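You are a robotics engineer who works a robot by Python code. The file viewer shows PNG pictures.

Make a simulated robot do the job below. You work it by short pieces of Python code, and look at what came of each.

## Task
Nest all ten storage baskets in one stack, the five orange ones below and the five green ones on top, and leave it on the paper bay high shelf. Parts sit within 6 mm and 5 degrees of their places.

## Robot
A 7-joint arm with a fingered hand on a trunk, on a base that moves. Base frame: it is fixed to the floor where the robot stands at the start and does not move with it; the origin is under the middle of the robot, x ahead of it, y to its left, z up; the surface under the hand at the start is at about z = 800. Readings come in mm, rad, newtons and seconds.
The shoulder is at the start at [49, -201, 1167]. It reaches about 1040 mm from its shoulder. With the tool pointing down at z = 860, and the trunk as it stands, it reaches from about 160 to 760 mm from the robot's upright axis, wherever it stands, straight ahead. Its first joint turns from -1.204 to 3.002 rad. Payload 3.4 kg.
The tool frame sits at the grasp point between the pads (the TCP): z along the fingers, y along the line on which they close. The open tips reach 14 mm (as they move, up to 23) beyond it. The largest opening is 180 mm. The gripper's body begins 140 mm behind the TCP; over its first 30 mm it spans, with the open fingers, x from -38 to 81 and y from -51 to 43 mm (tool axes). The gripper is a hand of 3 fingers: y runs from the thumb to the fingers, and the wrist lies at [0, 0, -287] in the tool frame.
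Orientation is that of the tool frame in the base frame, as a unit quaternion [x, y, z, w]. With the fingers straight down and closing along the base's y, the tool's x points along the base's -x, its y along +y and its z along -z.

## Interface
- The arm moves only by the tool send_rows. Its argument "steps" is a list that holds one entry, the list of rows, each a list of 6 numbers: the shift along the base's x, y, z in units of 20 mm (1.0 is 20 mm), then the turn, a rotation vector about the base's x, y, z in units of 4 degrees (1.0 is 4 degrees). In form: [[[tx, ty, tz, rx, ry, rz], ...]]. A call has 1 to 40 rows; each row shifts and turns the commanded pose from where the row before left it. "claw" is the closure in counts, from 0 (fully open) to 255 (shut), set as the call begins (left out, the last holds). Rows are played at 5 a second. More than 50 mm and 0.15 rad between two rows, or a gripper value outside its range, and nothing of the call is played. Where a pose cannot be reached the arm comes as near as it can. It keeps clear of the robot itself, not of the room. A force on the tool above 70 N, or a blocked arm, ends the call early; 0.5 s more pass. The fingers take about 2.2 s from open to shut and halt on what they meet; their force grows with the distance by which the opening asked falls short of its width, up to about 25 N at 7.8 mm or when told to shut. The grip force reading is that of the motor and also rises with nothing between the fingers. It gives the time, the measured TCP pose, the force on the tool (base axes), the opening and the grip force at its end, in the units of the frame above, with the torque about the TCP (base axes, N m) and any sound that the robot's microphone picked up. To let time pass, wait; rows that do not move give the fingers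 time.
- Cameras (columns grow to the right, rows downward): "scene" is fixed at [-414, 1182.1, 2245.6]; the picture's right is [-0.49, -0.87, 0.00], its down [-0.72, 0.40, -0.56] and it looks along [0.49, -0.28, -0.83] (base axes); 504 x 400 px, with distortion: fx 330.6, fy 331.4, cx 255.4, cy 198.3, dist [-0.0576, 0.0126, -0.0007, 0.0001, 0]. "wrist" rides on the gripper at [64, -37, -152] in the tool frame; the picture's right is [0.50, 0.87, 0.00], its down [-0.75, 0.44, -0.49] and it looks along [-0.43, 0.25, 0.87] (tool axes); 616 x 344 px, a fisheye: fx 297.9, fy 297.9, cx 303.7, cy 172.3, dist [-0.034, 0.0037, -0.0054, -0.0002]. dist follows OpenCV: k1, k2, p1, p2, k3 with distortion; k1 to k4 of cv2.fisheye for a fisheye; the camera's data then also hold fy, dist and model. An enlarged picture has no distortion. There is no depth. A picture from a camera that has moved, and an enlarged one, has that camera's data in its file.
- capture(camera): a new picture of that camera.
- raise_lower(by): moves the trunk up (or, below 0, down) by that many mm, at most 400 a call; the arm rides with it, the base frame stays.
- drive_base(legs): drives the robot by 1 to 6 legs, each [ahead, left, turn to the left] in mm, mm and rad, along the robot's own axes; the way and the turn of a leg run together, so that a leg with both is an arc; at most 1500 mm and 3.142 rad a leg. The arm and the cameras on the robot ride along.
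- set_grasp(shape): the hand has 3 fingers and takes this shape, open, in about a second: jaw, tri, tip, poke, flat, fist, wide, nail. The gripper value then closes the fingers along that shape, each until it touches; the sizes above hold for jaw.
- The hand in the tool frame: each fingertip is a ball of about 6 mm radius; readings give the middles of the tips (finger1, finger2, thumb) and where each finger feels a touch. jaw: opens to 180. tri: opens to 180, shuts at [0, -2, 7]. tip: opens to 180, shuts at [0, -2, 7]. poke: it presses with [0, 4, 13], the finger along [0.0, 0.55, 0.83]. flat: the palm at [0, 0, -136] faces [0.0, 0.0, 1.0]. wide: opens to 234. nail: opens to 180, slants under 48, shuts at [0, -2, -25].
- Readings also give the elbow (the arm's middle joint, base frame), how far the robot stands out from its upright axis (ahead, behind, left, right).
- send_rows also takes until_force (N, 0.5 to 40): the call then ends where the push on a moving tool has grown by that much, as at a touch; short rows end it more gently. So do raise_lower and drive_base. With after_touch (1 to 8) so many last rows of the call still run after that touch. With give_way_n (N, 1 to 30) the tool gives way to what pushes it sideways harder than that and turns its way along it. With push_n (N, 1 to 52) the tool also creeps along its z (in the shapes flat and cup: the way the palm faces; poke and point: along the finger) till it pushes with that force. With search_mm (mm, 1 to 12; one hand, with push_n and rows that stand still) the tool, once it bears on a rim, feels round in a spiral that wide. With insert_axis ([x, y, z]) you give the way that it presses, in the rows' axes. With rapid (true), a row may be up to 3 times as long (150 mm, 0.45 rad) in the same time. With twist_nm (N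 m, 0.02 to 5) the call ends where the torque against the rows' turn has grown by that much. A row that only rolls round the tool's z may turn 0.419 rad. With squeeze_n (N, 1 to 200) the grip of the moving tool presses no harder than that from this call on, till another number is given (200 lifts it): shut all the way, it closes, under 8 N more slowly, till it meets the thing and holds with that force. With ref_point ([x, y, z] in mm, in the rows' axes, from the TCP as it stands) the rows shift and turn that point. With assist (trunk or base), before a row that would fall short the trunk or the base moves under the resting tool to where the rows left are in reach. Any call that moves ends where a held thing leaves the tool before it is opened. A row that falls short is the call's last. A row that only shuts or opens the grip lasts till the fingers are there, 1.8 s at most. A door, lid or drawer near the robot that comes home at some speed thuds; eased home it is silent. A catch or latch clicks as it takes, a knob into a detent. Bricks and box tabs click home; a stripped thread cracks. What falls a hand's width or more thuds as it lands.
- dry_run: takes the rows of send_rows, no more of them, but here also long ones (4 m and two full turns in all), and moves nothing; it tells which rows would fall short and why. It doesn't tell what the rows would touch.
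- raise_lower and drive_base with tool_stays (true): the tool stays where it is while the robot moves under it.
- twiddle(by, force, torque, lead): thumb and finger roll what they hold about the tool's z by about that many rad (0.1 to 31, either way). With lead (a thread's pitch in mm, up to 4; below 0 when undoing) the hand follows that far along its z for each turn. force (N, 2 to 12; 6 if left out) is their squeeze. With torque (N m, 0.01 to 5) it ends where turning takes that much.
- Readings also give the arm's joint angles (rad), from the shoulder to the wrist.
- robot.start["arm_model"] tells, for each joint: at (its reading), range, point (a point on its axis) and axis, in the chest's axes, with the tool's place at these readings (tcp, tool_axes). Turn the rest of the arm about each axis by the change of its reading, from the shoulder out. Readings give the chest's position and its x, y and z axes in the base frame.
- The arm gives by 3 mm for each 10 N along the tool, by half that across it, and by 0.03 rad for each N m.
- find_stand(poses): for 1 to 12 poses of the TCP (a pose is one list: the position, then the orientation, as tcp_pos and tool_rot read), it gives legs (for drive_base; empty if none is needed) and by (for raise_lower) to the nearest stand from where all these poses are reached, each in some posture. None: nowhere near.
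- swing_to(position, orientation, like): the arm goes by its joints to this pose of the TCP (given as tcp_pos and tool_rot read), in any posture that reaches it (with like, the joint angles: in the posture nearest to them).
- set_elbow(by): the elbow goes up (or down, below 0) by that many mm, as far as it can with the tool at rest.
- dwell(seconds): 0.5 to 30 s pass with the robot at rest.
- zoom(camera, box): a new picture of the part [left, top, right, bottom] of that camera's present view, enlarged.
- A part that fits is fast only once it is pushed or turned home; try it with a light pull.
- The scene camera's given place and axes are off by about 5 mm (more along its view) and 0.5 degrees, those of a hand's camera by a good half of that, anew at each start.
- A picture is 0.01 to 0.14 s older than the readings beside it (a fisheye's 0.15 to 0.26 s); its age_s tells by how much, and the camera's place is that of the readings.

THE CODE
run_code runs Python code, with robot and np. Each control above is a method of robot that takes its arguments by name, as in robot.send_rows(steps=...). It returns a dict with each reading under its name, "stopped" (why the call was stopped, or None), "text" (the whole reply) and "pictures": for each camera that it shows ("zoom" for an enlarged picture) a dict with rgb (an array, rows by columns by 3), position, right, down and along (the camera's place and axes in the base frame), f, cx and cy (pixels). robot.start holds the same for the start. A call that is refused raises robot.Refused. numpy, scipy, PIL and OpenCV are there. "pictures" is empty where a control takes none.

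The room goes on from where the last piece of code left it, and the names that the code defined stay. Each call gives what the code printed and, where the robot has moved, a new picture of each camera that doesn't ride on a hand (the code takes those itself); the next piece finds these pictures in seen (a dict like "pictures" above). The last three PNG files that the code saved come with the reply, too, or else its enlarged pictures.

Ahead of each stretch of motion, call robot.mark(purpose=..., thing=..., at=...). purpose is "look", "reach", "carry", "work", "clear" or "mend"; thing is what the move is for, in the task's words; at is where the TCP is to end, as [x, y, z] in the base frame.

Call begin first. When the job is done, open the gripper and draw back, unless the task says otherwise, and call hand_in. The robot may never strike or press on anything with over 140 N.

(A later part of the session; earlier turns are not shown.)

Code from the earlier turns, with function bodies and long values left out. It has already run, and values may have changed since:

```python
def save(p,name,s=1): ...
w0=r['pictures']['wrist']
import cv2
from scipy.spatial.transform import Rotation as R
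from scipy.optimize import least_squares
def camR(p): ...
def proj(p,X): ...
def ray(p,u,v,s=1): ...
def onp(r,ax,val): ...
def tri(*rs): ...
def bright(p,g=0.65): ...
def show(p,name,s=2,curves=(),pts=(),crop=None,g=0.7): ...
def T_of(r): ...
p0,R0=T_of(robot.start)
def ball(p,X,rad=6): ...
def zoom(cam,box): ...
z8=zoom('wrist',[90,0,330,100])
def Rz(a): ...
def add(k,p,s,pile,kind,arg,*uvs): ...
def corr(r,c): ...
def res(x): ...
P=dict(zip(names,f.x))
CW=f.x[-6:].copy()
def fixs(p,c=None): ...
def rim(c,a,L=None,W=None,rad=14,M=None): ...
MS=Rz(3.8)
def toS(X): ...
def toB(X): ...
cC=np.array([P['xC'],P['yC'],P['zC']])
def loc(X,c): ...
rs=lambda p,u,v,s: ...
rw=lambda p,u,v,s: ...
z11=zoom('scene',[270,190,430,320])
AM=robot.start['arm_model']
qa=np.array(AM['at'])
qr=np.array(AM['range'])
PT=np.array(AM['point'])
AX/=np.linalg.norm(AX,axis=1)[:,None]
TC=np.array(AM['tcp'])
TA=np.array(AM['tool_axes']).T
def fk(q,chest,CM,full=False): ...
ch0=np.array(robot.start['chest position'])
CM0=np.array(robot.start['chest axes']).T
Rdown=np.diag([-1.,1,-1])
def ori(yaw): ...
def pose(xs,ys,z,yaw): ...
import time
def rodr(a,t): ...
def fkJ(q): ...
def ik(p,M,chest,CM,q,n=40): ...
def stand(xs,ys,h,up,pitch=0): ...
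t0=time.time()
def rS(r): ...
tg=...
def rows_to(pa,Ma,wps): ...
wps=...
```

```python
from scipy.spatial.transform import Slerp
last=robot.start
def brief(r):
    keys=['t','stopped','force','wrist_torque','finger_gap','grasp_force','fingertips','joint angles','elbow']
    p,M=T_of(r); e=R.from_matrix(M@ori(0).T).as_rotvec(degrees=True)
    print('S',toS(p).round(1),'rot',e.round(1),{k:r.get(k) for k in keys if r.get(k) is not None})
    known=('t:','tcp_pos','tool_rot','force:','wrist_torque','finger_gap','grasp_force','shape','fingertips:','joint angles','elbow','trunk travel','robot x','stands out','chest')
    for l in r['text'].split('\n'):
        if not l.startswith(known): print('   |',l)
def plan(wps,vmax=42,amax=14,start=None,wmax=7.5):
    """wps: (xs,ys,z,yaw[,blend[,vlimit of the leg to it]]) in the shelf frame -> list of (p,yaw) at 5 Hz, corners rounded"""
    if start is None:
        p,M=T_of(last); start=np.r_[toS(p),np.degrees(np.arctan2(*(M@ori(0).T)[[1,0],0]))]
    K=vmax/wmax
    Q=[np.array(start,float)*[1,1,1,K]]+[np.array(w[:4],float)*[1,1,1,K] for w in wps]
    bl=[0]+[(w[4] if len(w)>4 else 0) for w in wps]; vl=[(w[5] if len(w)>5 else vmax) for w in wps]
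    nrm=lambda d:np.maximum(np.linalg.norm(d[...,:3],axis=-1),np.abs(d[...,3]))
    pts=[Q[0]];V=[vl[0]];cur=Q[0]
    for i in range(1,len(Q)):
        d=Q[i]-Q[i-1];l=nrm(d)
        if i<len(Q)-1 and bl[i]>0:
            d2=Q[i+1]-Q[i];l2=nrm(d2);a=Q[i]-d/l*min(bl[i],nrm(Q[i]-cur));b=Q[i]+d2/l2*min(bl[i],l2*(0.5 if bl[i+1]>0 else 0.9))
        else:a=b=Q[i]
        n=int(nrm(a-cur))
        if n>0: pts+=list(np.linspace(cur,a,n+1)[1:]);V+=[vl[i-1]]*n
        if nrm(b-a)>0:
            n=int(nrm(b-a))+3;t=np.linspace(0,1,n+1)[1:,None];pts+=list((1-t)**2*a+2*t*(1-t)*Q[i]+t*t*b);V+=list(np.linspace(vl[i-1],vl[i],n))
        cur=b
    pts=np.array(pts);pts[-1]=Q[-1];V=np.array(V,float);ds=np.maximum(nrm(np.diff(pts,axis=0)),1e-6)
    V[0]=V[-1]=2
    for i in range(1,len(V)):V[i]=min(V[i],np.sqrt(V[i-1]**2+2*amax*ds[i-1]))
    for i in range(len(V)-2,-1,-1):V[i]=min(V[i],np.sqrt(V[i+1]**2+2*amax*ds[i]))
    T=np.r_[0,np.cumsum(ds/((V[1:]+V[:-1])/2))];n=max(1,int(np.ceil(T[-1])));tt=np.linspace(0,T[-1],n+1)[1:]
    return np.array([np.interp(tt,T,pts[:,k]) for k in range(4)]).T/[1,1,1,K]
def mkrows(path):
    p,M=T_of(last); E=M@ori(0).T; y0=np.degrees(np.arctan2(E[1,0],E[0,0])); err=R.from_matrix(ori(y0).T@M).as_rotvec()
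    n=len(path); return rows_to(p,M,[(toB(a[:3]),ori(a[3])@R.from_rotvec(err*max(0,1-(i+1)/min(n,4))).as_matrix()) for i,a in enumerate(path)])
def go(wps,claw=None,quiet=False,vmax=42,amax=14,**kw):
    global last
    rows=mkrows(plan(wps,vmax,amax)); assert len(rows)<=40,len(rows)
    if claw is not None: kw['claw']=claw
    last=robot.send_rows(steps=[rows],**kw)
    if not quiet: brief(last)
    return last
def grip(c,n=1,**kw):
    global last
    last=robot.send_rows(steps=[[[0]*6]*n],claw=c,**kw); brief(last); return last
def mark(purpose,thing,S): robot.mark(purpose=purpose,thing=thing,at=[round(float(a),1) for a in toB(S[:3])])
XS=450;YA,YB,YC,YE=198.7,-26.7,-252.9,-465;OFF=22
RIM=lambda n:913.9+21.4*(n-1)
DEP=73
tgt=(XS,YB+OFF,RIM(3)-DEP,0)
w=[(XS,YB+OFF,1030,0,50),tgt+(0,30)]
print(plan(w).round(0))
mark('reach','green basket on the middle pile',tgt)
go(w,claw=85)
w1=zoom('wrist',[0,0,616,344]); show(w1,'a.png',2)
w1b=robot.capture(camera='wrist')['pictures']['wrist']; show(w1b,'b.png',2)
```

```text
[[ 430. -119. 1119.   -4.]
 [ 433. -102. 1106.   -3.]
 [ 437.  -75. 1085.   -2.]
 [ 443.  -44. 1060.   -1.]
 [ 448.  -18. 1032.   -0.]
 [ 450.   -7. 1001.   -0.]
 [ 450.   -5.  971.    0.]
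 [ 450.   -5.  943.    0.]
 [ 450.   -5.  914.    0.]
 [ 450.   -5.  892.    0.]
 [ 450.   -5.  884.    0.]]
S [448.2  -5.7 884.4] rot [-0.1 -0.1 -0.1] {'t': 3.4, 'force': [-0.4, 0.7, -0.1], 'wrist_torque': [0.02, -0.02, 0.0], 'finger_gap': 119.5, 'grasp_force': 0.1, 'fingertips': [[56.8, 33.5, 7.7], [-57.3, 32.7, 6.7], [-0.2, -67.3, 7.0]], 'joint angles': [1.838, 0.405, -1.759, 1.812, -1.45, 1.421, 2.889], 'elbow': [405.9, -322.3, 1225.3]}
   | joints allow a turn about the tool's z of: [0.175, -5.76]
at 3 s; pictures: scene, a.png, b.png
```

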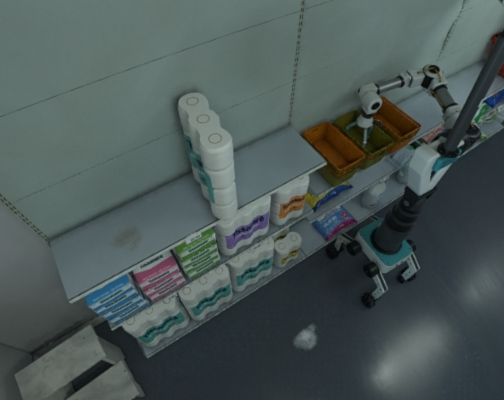

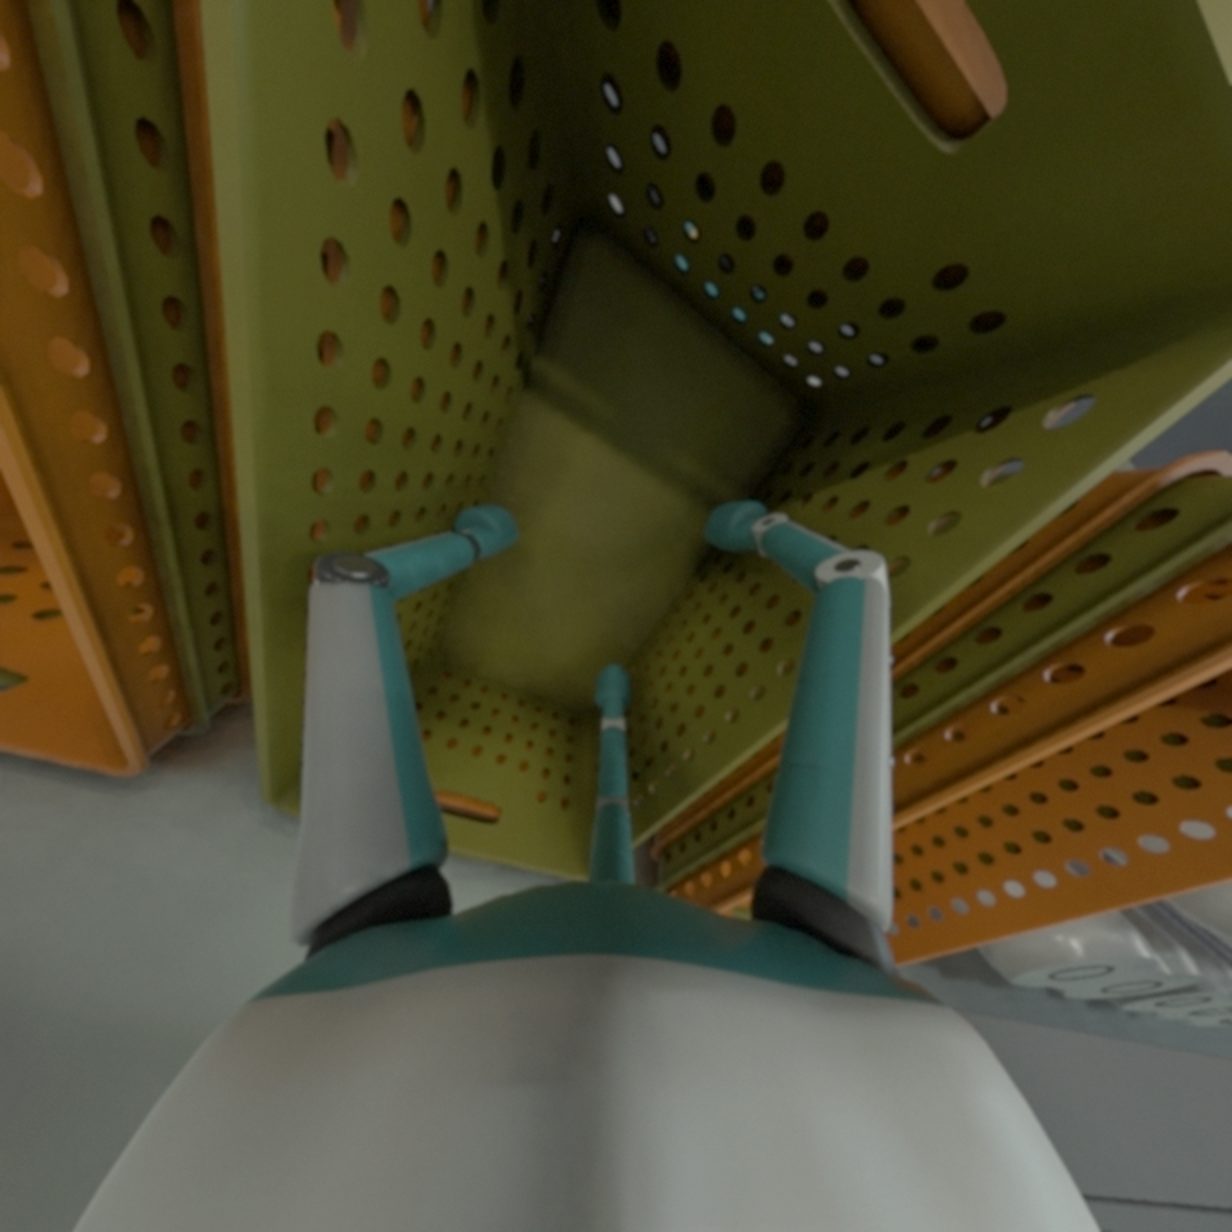

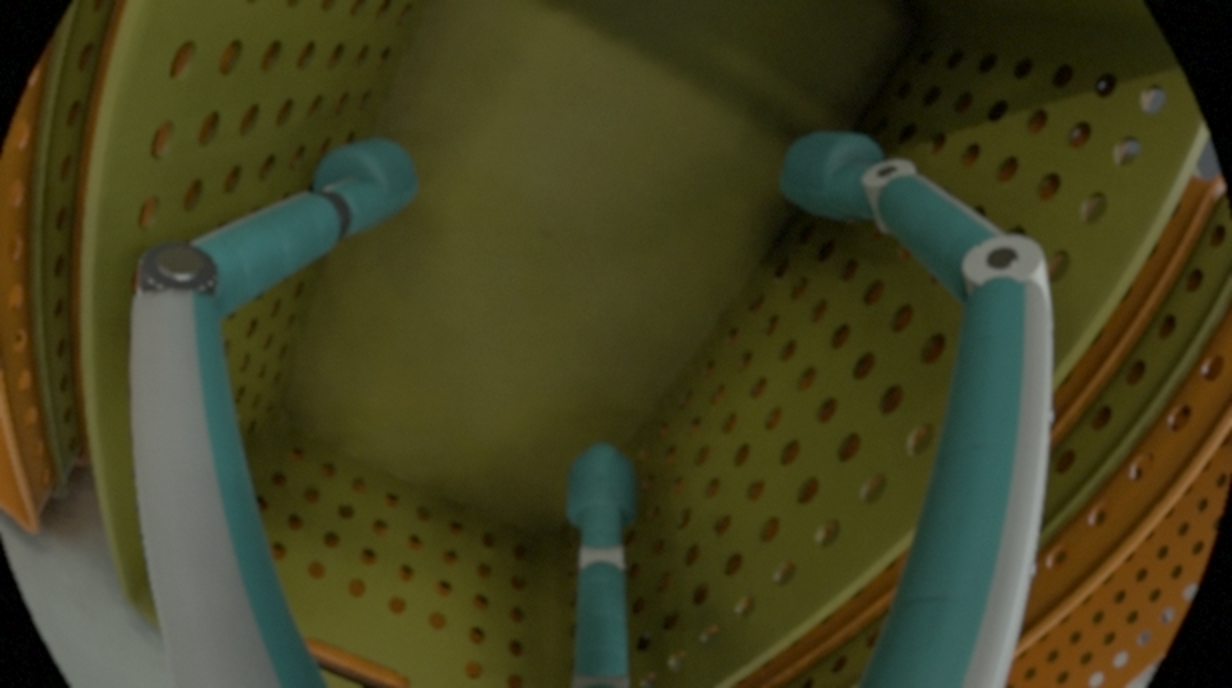

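```python
r=grip(20)
print(r['text'])
w2=robot.capture(camera='wrist')['pictures']['wrist']; show(w2,'b.png',2)
```

```text
S [447.3  -5.5 884.1] rot [-0.1 -0.1 -0.1] {'t': 4.3, 'force': [0.2, 0.3, 0.9], 'wrist_torque': [-0.03, 0.0, 0.01], 'finger_gap': 165.6, 'grasp_force': 0.1, 'fingertips': [[76.8, 45.0, 6.6], [-77.4, 44.8, 7.4], [-0.3, -89.2, 8.4]], 'joint angles': [1.84, 0.405, -1.759, 1.813, -1.45, 1.421, 2.892], 'elbow': [405.9, -322.3, 1225.3]}
   | mean force: [0.07, 0.09, 0.14]
   | touch: [-, -, [0.4, -95.4, 8.4]]
   | joints allow a turn about the tool's z of: [0.175, -5.76]
t: 4.3
tcp_pos: [446.7, 24.2, 884.1]
tool_rot: [-0.032, 0.999, -0.001, 0.001]
force: [0.2, 0.3, 0.9]
mean force: [0.07, 0.09, 0.14]
wrist_torque: [-0.03, 0.0, 0.01]
finger_gap: 165.6
grasp_force: 0.1
shape: jaw
fingertips: [[76.8, 45.0, 6.6], [-77.4, 44.8, 7.4], [-0.3, -89.2, 8.4]]
touch: [-, -, [0.4, -95.4, 8.4]]
joint angles: [1.84, 0.405, -1.759, 1.813, -1.45, 1.421, 2.892]
elbow: [405.9, -322.3, 1225.3]
joints allow a turn about the tool's z of: [0.175, -5.76]
trunk travel left (down, up): [-275.0, 267.0]
robot x, y, heading: [3.2, -0.2, 0.004]
stands out: [556.0, 255.0, 237.0, 394.0]
chest position: [32.7, -2.3, 1168.8]
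chest axes: [[0.9951, 0.0003, -0.0992], [0.0, 1.0, 0.0027], [0.0992, -0.0026, 0.9951]]
at 4 s; pictures: scene, b.png
```

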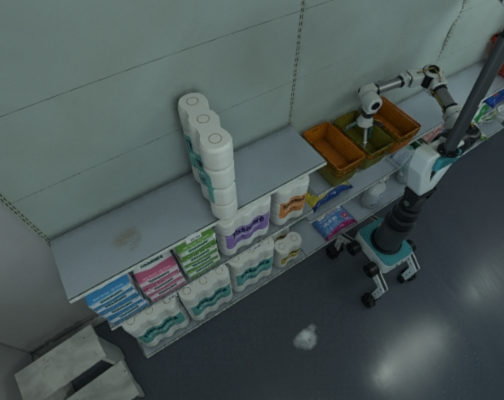

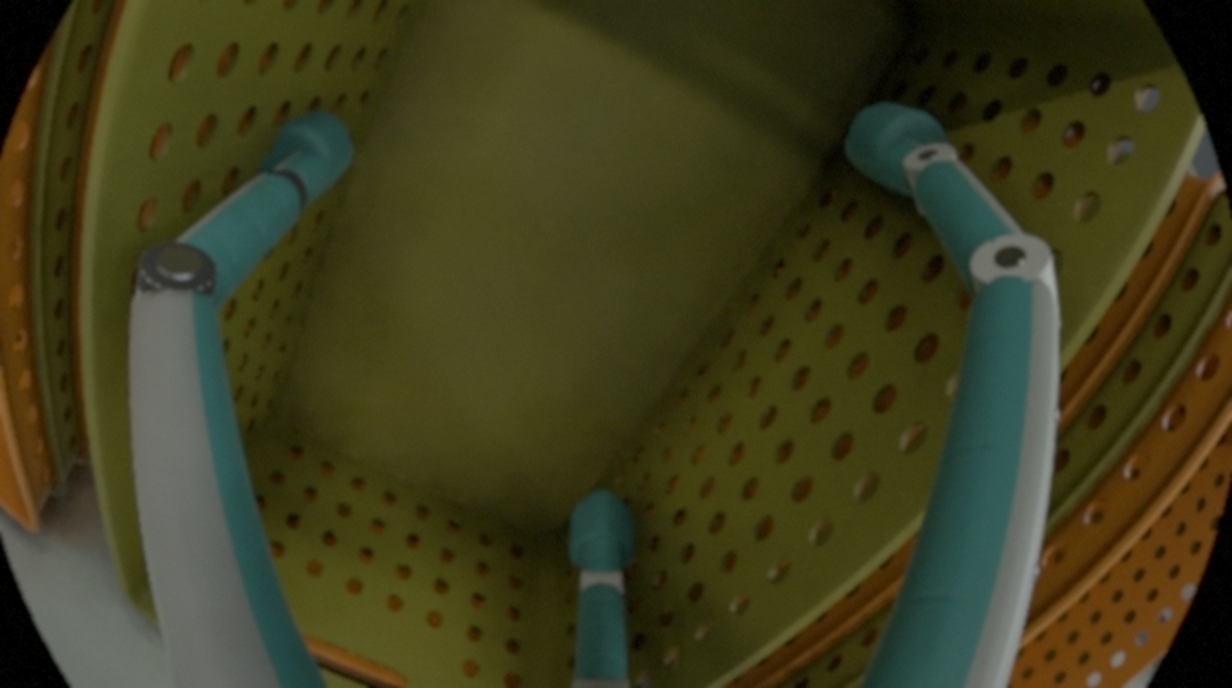

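```python
r=grip(0)
w3=robot.capture(camera='wrist')['pictures']['wrist']; show(w3,'b.png',2)
```

```text
S [448.   -3.7 886.7] rot [-0.3 -0.1 -0. ] {'t': 5.5, 'force': [0.3, 2.3, 2.7], 'wrist_torque': [0.03, 0.05, -0.01], 'finger_gap': 179.9, 'grasp_force': 0.1, 'fingertips': [[81.7, 44.9, 8.8], [-82.0, 45.3, 7.9], [0.2, -93.4, 9.1]], 'joint angles': [1.841, 0.403, -1.759, 1.812, -1.449, 1.424, 2.89], 'elbow': [410.4, -321.9, 1223.7]}
   | mean force: [0.04, 1.45, 1.73]
   | touch: [[84.2, 50.7, 13.9], [-86.2, 51.2, 12.9], [-0.2, -97.7, 13.9]]
   | joints allow a turn about the tool's z of: [0.175, -5.76]
at 6 s; pictures: scene, b.png
```

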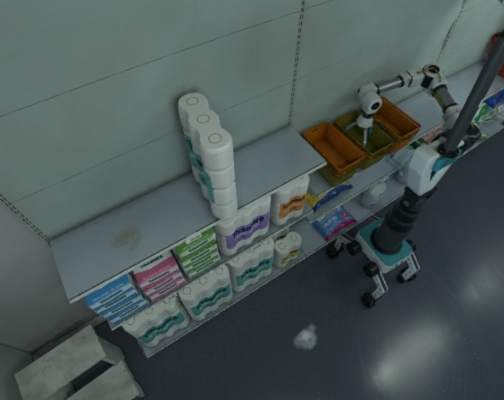

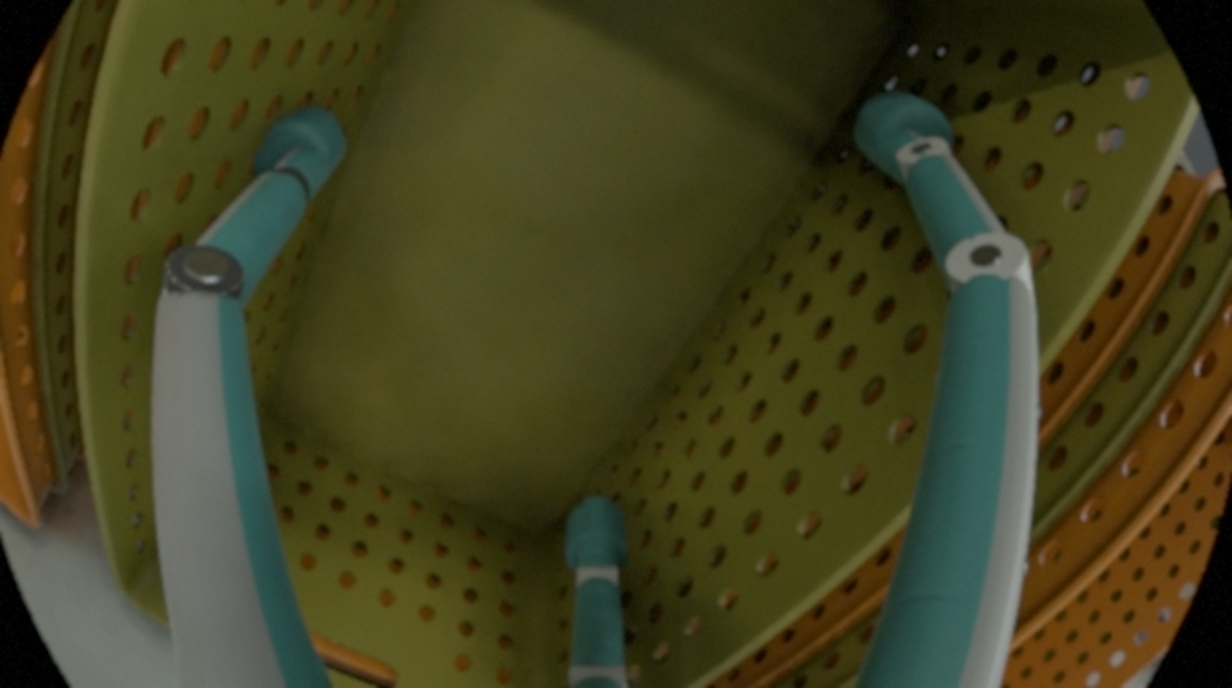

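```python
mark('carry','green basket, aside to the free shelf space',(445,YE+OFF,RIM(1)-DEP))
go([(447,YB+OFF+1,925,0,0,14)],amax=8)
w4=robot.capture(camera='wrist')['pictures']['wrist']; show(w4,'b.png',2)
z=zoom('scene',[325,95,405,175]); show(z,'a.png',2.5)
```

```text
S [446.9  -3.6 922.3] rot [ 0.1  0.  -0.1] {'t': 7.2, 'force': [0.5, 0.1, -1.2], 'wrist_torque': [0.03, 0.0, 0.03], 'finger_gap': 179.2, 'grasp_force': 0.1, 'fingertips': [[82.0, 45.5, 8.9], [-83.4, 45.8, 8.2], [0.2, -93.4, 9.1]], 'joint angles': [1.885, 0.412, -1.716, 1.808, -1.393, 1.468, 2.878], 'elbow': [407.0, -326.1, 1240.8]}
   | touch: [[84.8, 50.8, 13.2], [-84.7, 50.3, 13.0], [0.4, -98.5, 13.3]]
   | joints allow a turn about the tool's z of: [0.175, -5.76]
at 7 s; pictures: scene, b.png, a.png
```

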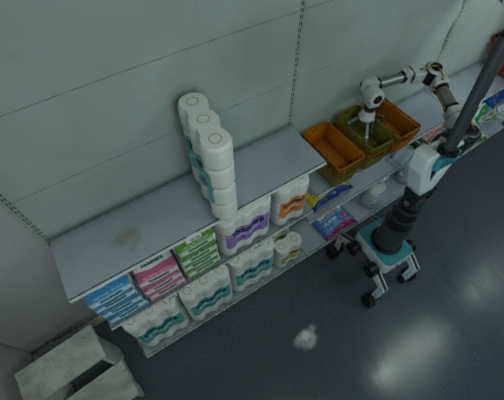

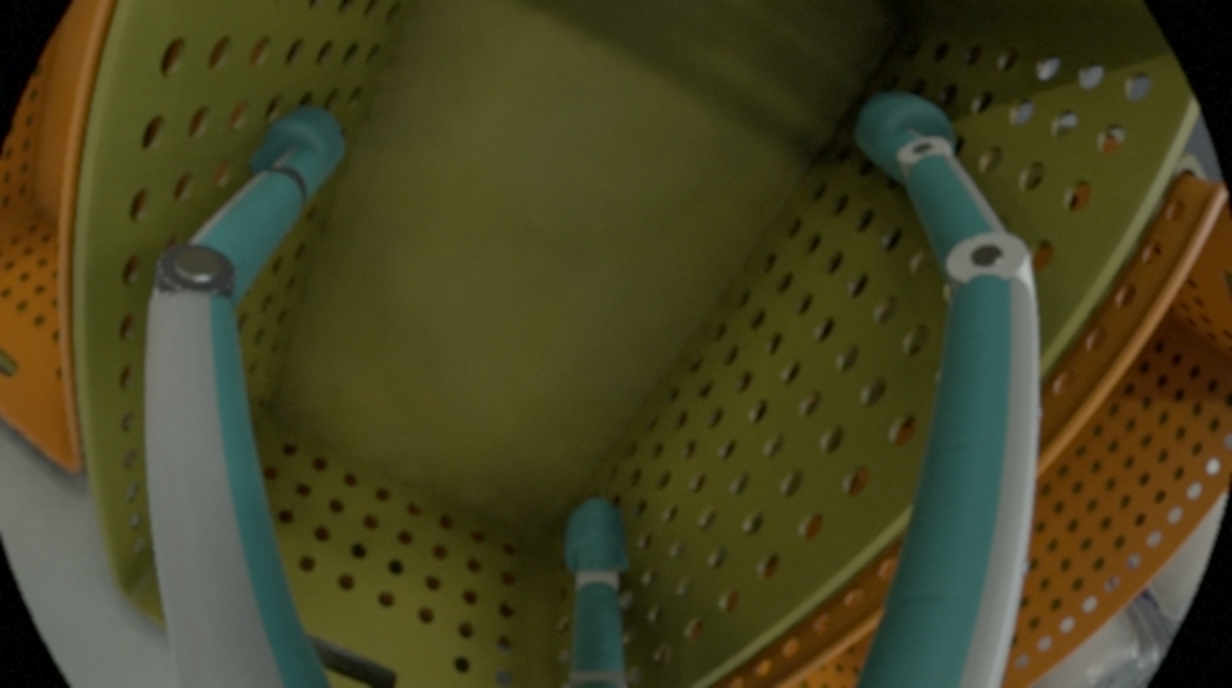

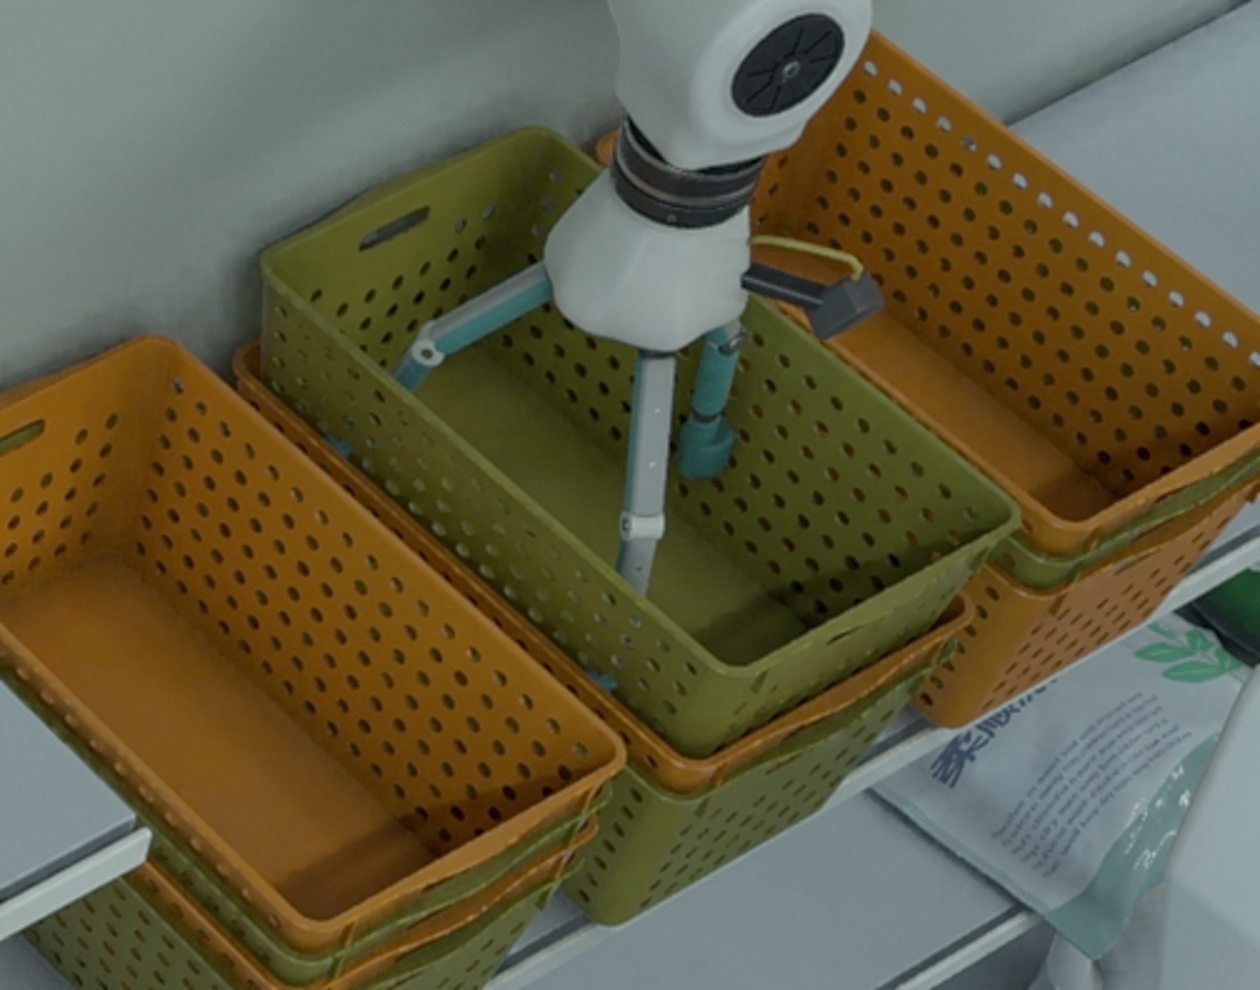

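```python
OFF=23.3
w=[(440,YB+OFF,1045,0,40),(440,YE+OFF,1045,0,50),(444,YE+OFF,865,0,0,34),(444,YE+OFF,844.5,0,0,10)]
pp=plan(w); print(pp.round(0).tolist())
print(robot.dry_run(steps=[mkrows(pp)])['text'])
go(w)
w5=robot.capture(camera='wrist')['pictures']['wrist']; show(w5,'b.png',1.5)
z=zoom('scene',[365,75,455,160]); show(z,'a.png',2.5)
```

```text
[[446.0, -4.0, 931.0, -0.0], [445.0, -4.0, 954.0, -0.0], [443.0, -4.0, 991.0, -0.0], [441.0, -10.0, 1031.0, -0.0], [440.0, -48.0, 1045.0, 0.0], [440.0, -90.0, 1045.0, 0.0], [440.0, -132.0, 1045.0, 0.0], [440.0, -174.0, 1045.0, 0.0], [440.0, -216.0, 1045.0, 0.0], [440.0, -258.0, 1045.0, 0.0], [440.0, -299.0, 1045.0, 0.0], [440.0, -341.0, 1045.0, 0.0], [440.0, -383.0, 1045.0, 0.0], [440.0, -423.0, 1038.0, 0.0], [441.0, -441.0, 1007.0, 0.0], [442.0, -442.0, 973.0, 0.0], [442.0, -442.0, 939.0, 0.0], [443.0, -442.0, 905.0, 0.0], [444.0, -442.0, 877.0, 0.0], [444.0, -442.0, 862.0, 0.0], [444.0, -442.0, 852.0, 0.0], [444.0, -442.0, 844.0, 0.0]]
every row is in reach
fingertips at the last pose, as now bent (base frame): [[388.0, -373.0, 837.0], [553.0, -361.0, 837.0], [480.0, -505.0, 835.0]]
S [ 444.5 -443.   844.6] rot [ 0.1  0.2 -0. ] {'t': 13.0, 'force': [0.6, 0.4, -0.5], 'wrist_torque': [-0.01, 0.09, -0.04], 'finger_gap': 177.5, 'grasp_force': 0.1, 'fingertips': [[83.2, 48.7, 7.9], [-84.6, 48.4, 6.0], [-0.6, -90.5, 9.5]], 'joint angles': [1.787, 1.367, -1.787, 1.759, -1.571, 1.471, 1.895], 'elbow': [155.9, -570.9, 1171.8]}
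   | touch: [[87.1, 54.2, 12.0], [-85.1, 53.5, 10.5], [0.7, -94.3, 12.8]]
   | joints allow a turn about the tool's z of: [1.047, -4.887]
at 13 s; pictures: scene, b.png, a.png
```

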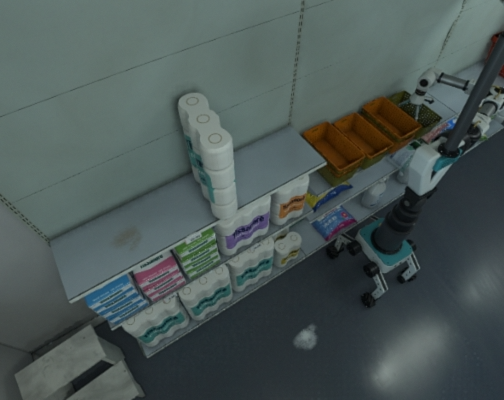

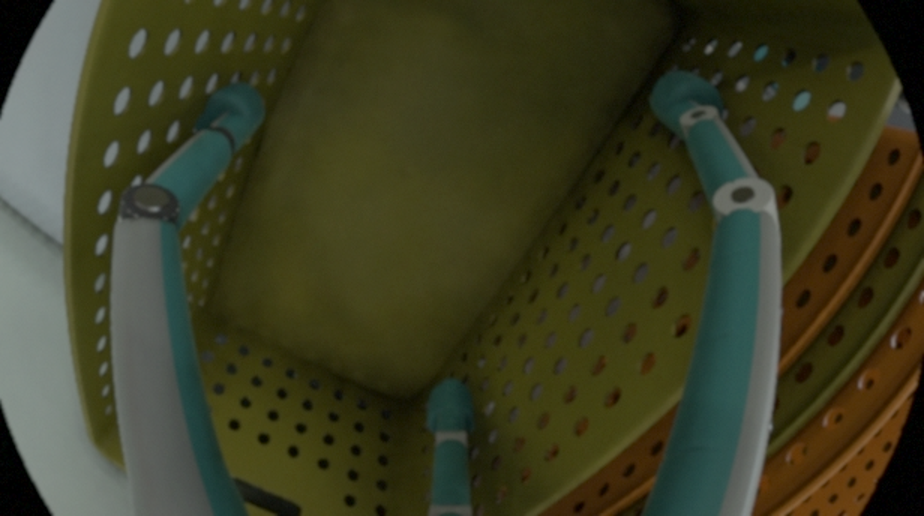

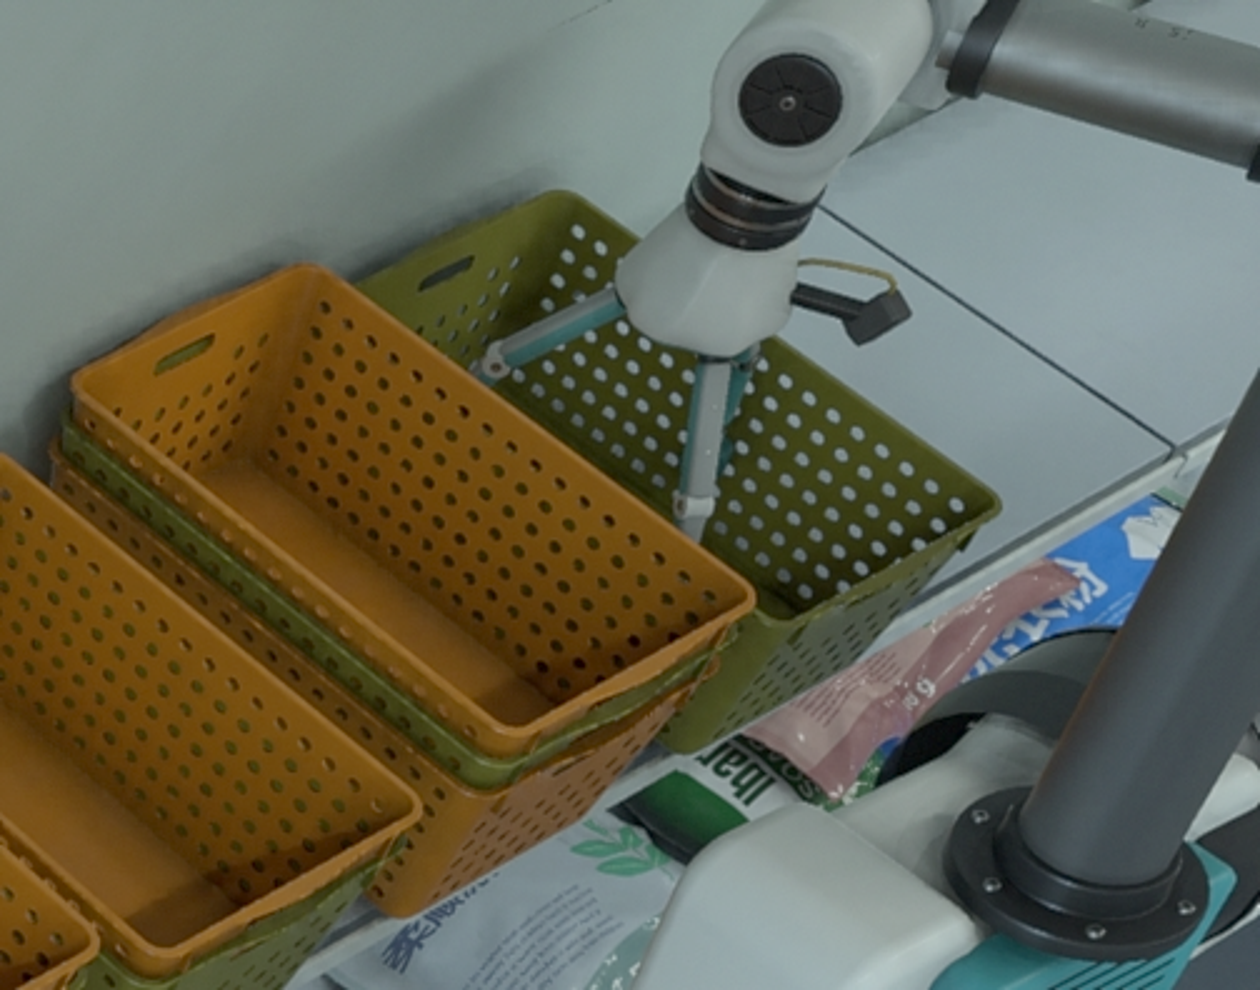

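```python
P['L']=310.5;P['W']=181
hwid=lambda d:85.7-0.139*d
hlen=lambda d:150.9-0.147*d
def hitwall(r,c,kind):
    o,d=r;o=(o-c)@MS;d=d@MS
    if kind=='r': n=np.array([0,-1,-0.139]);k=85.7
    if kind=='b': n=np.array([1,0,-0.147]);k=150.9
    if kind=='f': n=np.array([-1,0,-0.147]);k=150.9
    return o+d*(k-n@o)/(n@d)
for col in([(488,8),(528,50),(563,94),(596,132),(625,166),(650,197),(675,226)],[(404,671),(441,671),(475,671),(505,671),(533,671),(559,671),(585,671)]):
    print(np.array([hitwall(rw(z8,*uv,2),cC,'r') for uv in col]).round(1).tolist())
print(np.array([hitwall(rw(z8,*uv,2),cC,'b') for uv in [(457,1055),(508,1075),(747,1168),(792,1186),(799,1161),(806,1138),(813,1116),(819,1096),(487,1037),(514,1020),(541,1004),(566,990)]]).round(1).tolist())
print(np.array([hitwall(rw(z8,*uv,2),cC,'f') for uv in [(1112,325),(1051,287),(1102,343),(1094,359),(1087,373),(1080,387),(639,29),(712,75)]]).round(1).tolist())
zE=z
show(fixs(zE),'a.png',2.5,[rim(toB([444.5,-443-20.5,914]),3.8)])
```

```text
[[-130.5, -83.9, -12.9], [-129.5, -81.9, -27.1], [-127.1, -80.0, -41.3], [-125.3, -77.9, -56.1], [-123.5, -75.9, -70.5], [-121.3, -74.0, -84.3], [-119.4, -71.9, -99.2]]
[[15.9, -83.9, -13.1], [15.6, -81.8, -27.7], [15.3, -79.8, -42.4], [15.1, -77.9, -56.4], [14.8, -75.9, -70.5], [14.5, -74.0, -84.5], [14.2, -71.8, -99.6]]
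[[145.6, -62.8, -35.9], [145.6, -44.8, -35.9], [145.6, 45.0, -36.4], [145.6, 63.0, -36.2], [143.3, 60.8, -51.7], [141.1, 58.9, -66.9], [138.8, 57.0, -82.3], [136.6, 55.1, -97.1], [143.3, -60.6, -51.4], [141.1, -58.7, -66.8], [138.8, -56.4, -82.6], [136.5, -53.9, -97.7]]
[[-145.8, 62.8, -34.9], [-145.7, 45.1, -35.1], [-143.5, 60.7, -50.0], [-141.4, 58.8, -64.4], [-139.4, 57.1, -78.1], [-137.2, 55.2, -92.9], [-145.7, -62.8, -35.1], [-145.7, -45.1, -35.2]]
at 13 s; pictures: a.png
```

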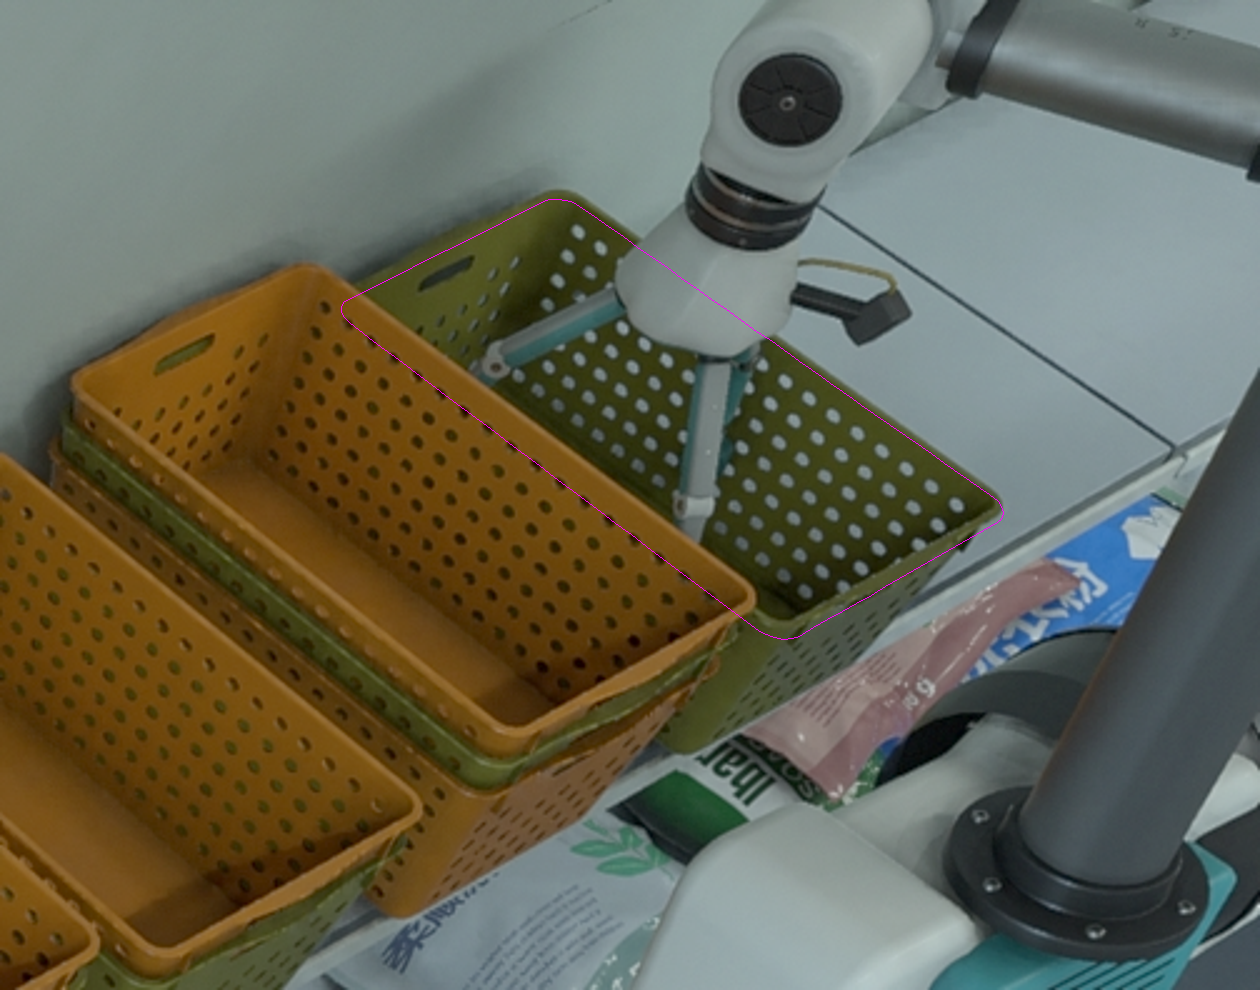

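```python
from scipy import ndimage as ndi
from scipy.spatial import cKDTree
HO=[];HN=[]
for j in range(7):
    d=13+14.35*j
    for i in range(17):
        for s in(-1,1): HO.append([(i-8)/8*(131.0-1.93*j),s*hwid(d),-d]);HN.append([0,-s,0.139])
for j in range(5):
    d=35.6+15*j
    for i in range(8):
        if j==0 and 1<i<6: continue
        for s in(-1,1): HO.append([s*hlen(d),(i-3.5)/3.5*(62.8-2*j),-d]);HN.append([-s,0,0.147])
HO=np.array(HO);HN=np.array(HN)
def blobs(p,k=21,amin=5,amax=260,th=9):
    im=bright(p,0.7); im=cv2.GaussianBlur(im,(0,0),0.8); bg=cv2.medianBlur(im,k)
    D=np.linalg.norm(im.astype(float)-bg,axis=2); 
    lab,n=ndi.label((D>th)&(D>0.45*ndi.maximum_filter(D,7))); idx=np.arange(1,n+1); a=ndi.sum(lab>0,lab,idx); c=np.array(ndi.center_of_mass(lab>0,lab,idx))[:,::-1]
    b=bg[c[:,1].round().astype(int),c[:,0].round().astype(int)].astype(float)
    return c[(a>=amin)&(a<=amax)&(b[:,2]<0.62*b[:,0])]
def fixw(p,r=None):
    # hand-camera correction carried along in the camera's own axes
    A0=camR(w0);A=camR(p);q=dict(p);q['position']=p['position']+A.T@A0@CW[:3];Q=R.from_rotvec(A.T@A0@np.radians(CW[3:]))
    for k in('right','down','along'): q[k]=Q.apply(p[k])
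    return q
def fitb(pics,c,M,free=(0,1,2,3,4,5),span=8,name=None,s=2,k=21):
    Bs=[blobs(p,k) for p in pics];Ts=[cKDTree(b) for b in Bs];free=list(free)
    def pose_(y):
        x=np.zeros(6);x[free]=y;return c+x[:3],R.from_rotvec(np.radians(x[3:])).as_matrix()@M
    vis=[]
    for p in pics:
        X=HO@M.T+c;v=p['position']-X;v/=np.linalg.norm(v,axis=1)[:,None];uv=proj(p,X);h,w_=p['rgb'].shape[:2]
        top=HO+(v@M)*(-HO[:,2]/np.maximum((v@M)[:,2],1e-3))[:,None]
        vis.append(((v*(HN@M.T)).sum(1)>0.2)&(-v@p['along']>0.1)&(uv[:,0]>3)&(uv[:,0]<w_-3)&(uv[:,1]>3)&(uv[:,1]<h-3)&(abs(top[:,0])<151)&(abs(top[:,1])<86))
    def uvs(y):
        cc,MM=pose_(y);return [proj(p,HO[v]@MM.T+cc) for p,v in zip(pics,vis)]
    def score(y,sg): return sum(np.exp(-T.query(u)[0]**2/2/sg**2).sum() for T,u in zip(Ts,uvs(y)))
    rng=np.random.default_rng(0);sc=np.array([span,span,span,span/3,span/3,span/3])[free]
    C=[np.zeros(len(free))]+list(rng.uniform(-1,1,(1500,len(free)))*sc);C.sort(key=lambda y:-score(y,2.5));best=None
    for y in C[:8]:
        for th in(5,4,3,2,2):
            m=[T.query(u) for T,u in zip(Ts,uvs(y))]
            y=least_squares(lambda y:np.r_[np.concatenate([(u[d<th]-b[i[d<th]]).ravel() for u,b,(d,i) in zip(uvs(y),Bs,m)]),y/sc*.3],y,loss='soft_l1').x
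        s_=score(y,1.2)
        if best is None or s_>best[0]:best=(s_,y)
    cc,MM=pose_(best[1])
    if name: show(pics[0],name,s,[rim(cc,0,M=MM)],pts=HO[vis[0]]@MM.T+cc)
    return cc,MM,(round(best[0]),int(sum(v.sum() for v in vis)))
def wrist(): return fixw(robot.capture(camera='wrist')['pictures']['wrist'])
def rotS(M,yaw=0): return R.from_matrix(MS.T@M@Rz(-yaw)).as_rotvec(degrees=True).round(1)
def inhand(p=None,name=None,off=23.3,up=70):
    p=p or wrist(); t,M=T_of(last); Mb=M@Rdown.T
    cc,MM,q=fitb([p],t+Mb@np.array([0,-off,up]),Mb,name=name)
    print('in hand: rim centre',((cc-t)@Mb).round(1),'bottom',((cc+MM@[0,0,-115]-t)@Mb).round(1),'tilt',R.from_matrix(Mb.T@MM).as_rotvec(degrees=True).round(1),'| S',toS(cc).round(1),q); return cc,MM
t0=time.time()
for nm,p,cS in(('entered',w1b,[450,YB,956.7]),('gripped',w3,[450,YB,956.7]),('lifted',w4,[448,YB,992])):
    cc,MM,q=fitb([fixw(p)],toB(cS),MS);print(nm,toS(cc).round(1),rotS(MM),q)
cE,ME=inhand(fixw(w5),'a.png');print(rotS(ME),time.time()-t0)
```

```text
entered [448.4 -27.8 957.9] [-0.1  0.2  0. ] (104, 231)
gripped [448.5 -31.9 956.9] [-0.2  0.3  0. ] (102, 232)
lifted [450.  -31.6 994.2] [ 0.2  0.4 -0.1] (104, 229)
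in hand: rim centre [  3.2 -24.6  71.4] bottom [  3.2 -23.7 -43.6] tilt [ 0.4 -0.  -0.1] | S [ 447.9 -467.8  915.9] (106, 229)
[ 0.6  0.2 -0.1] 6.967337369918823
at 13 s; pictures: a.png
```

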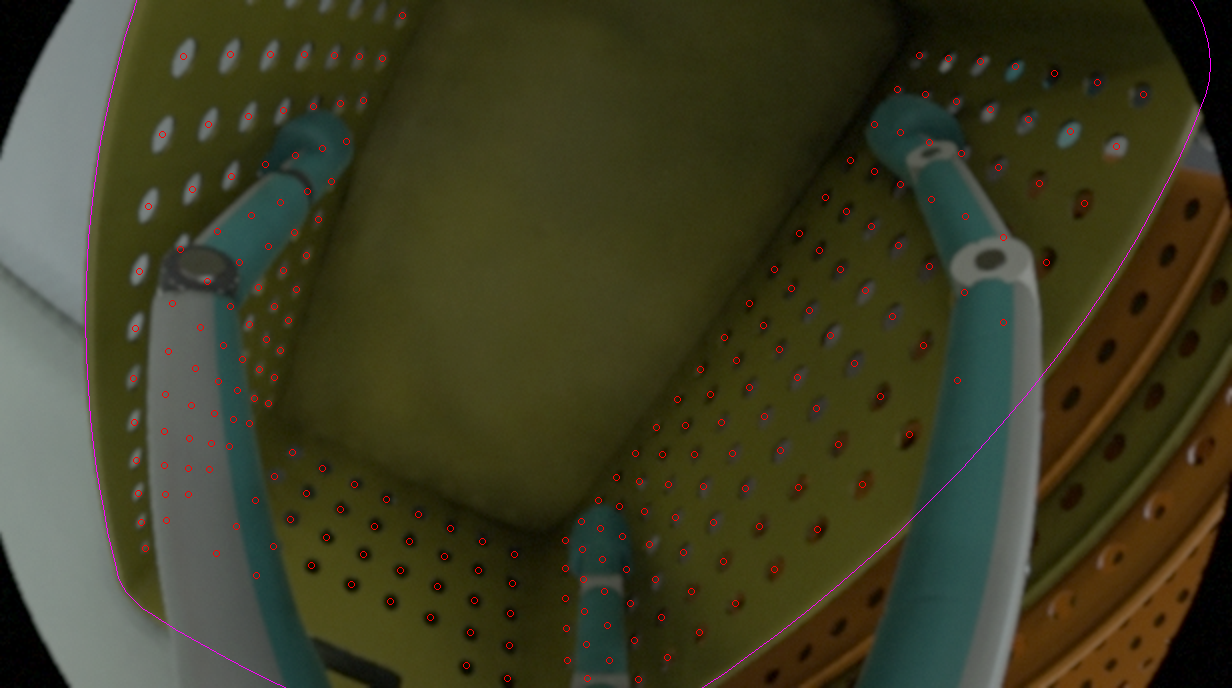

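```python
mark('clear','green basket set aside',(444.5,-443,1108))
grip(75)
cE,ME=inhand()
last=robot.raise_lower(by=264); brief(last); print(last['text'])
z=zoom('scene',[340,60,455,170]); show(fixs(z),'a.png',2.5,[rim(cE,0,M=ME)])
```

```text
S [ 445.8 -441.8  844.7] rot [ 0.1  0.  -0.1] {'t': 13.8, 'force': [-0.1, 0.0, 0.3], 'wrist_torque': [0.01, -0.02, -0.01], 'finger_gap': 132.0, 'grasp_force': 0.7, 'fingertips': [[64.9, 37.3, 7.3], [-62.9, 35.8, 7.4], [-0.5, -72.3, 6.7]], 'joint angles': [1.787, 1.37, -1.785, 1.761, -1.571, 1.47, 1.895], 'elbow': [158.8, -575.5, 1171.6]}
   | mean force: [0.13, 0.05, -0.06]
   | joints allow a turn about the tool's z of: [1.047, -4.887]
in hand: rim centre [  1.7 -26.7  70.7] bottom [  1.1 -27.3 -44.3] tilt [-0.3  0.3 -0.2] | S [ 447.5 -468.7  915.4] (111, 230)
S [ 446.5 -441.9 1108.5] rot [ 0.1  0.  -0.1] {'t': 17.6, 'force': [0.4, -0.1, 0.9], 'wrist_torque': [0.0, 0.02, 0.01], 'finger_gap': 127.4, 'grasp_force': 0.2, 'fingertips': [[61.4, 33.9, 6.6], [-60.6, 34.6, 7.3], [0.0, -69.9, 7.1]], 'joint angles': [1.127, 1.281, -1.114, 1.67, -1.695, 1.613, 1.864], 'elbow': [154.8, -561.8, 1391.2]}
t: 17.6
tcp_pos: [474.8, -411.3, 1108.5]
tool_rot: [-0.032, 0.999, 0.001, 0.0]
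force: [0.4, -0.1, 0.9]
wrist_torque: [0.0, 0.02, 0.01]
finger_gap: 127.4
grasp_force: 0.2
shape: jaw
fingertips: [[61.4, 33.9, 6.6], [-60.6, 34.6, 7.3], [0.0, -69.9, 7.1]]
joint angles: [1.127, 1.281, -1.114, 1.67, -1.695, 1.613, 1.864]
elbow: [154.8, -561.8, 1391.2]
trunk travel left (down, up): [-539.0, 3.0]
robot x, y, heading: [3.2, -0.2, 0.004]
stands out: [552.0, 256.0, 237.0, 642.0]
chest position: [3.5, -9.0, 1434.7]
chest axes: [[1.0, 0.0, -0.0015], [0.0, 1.0, 0.0058], [0.0015, -0.0058, 1.0]]
at 18 s; pictures: scene, a.png
```

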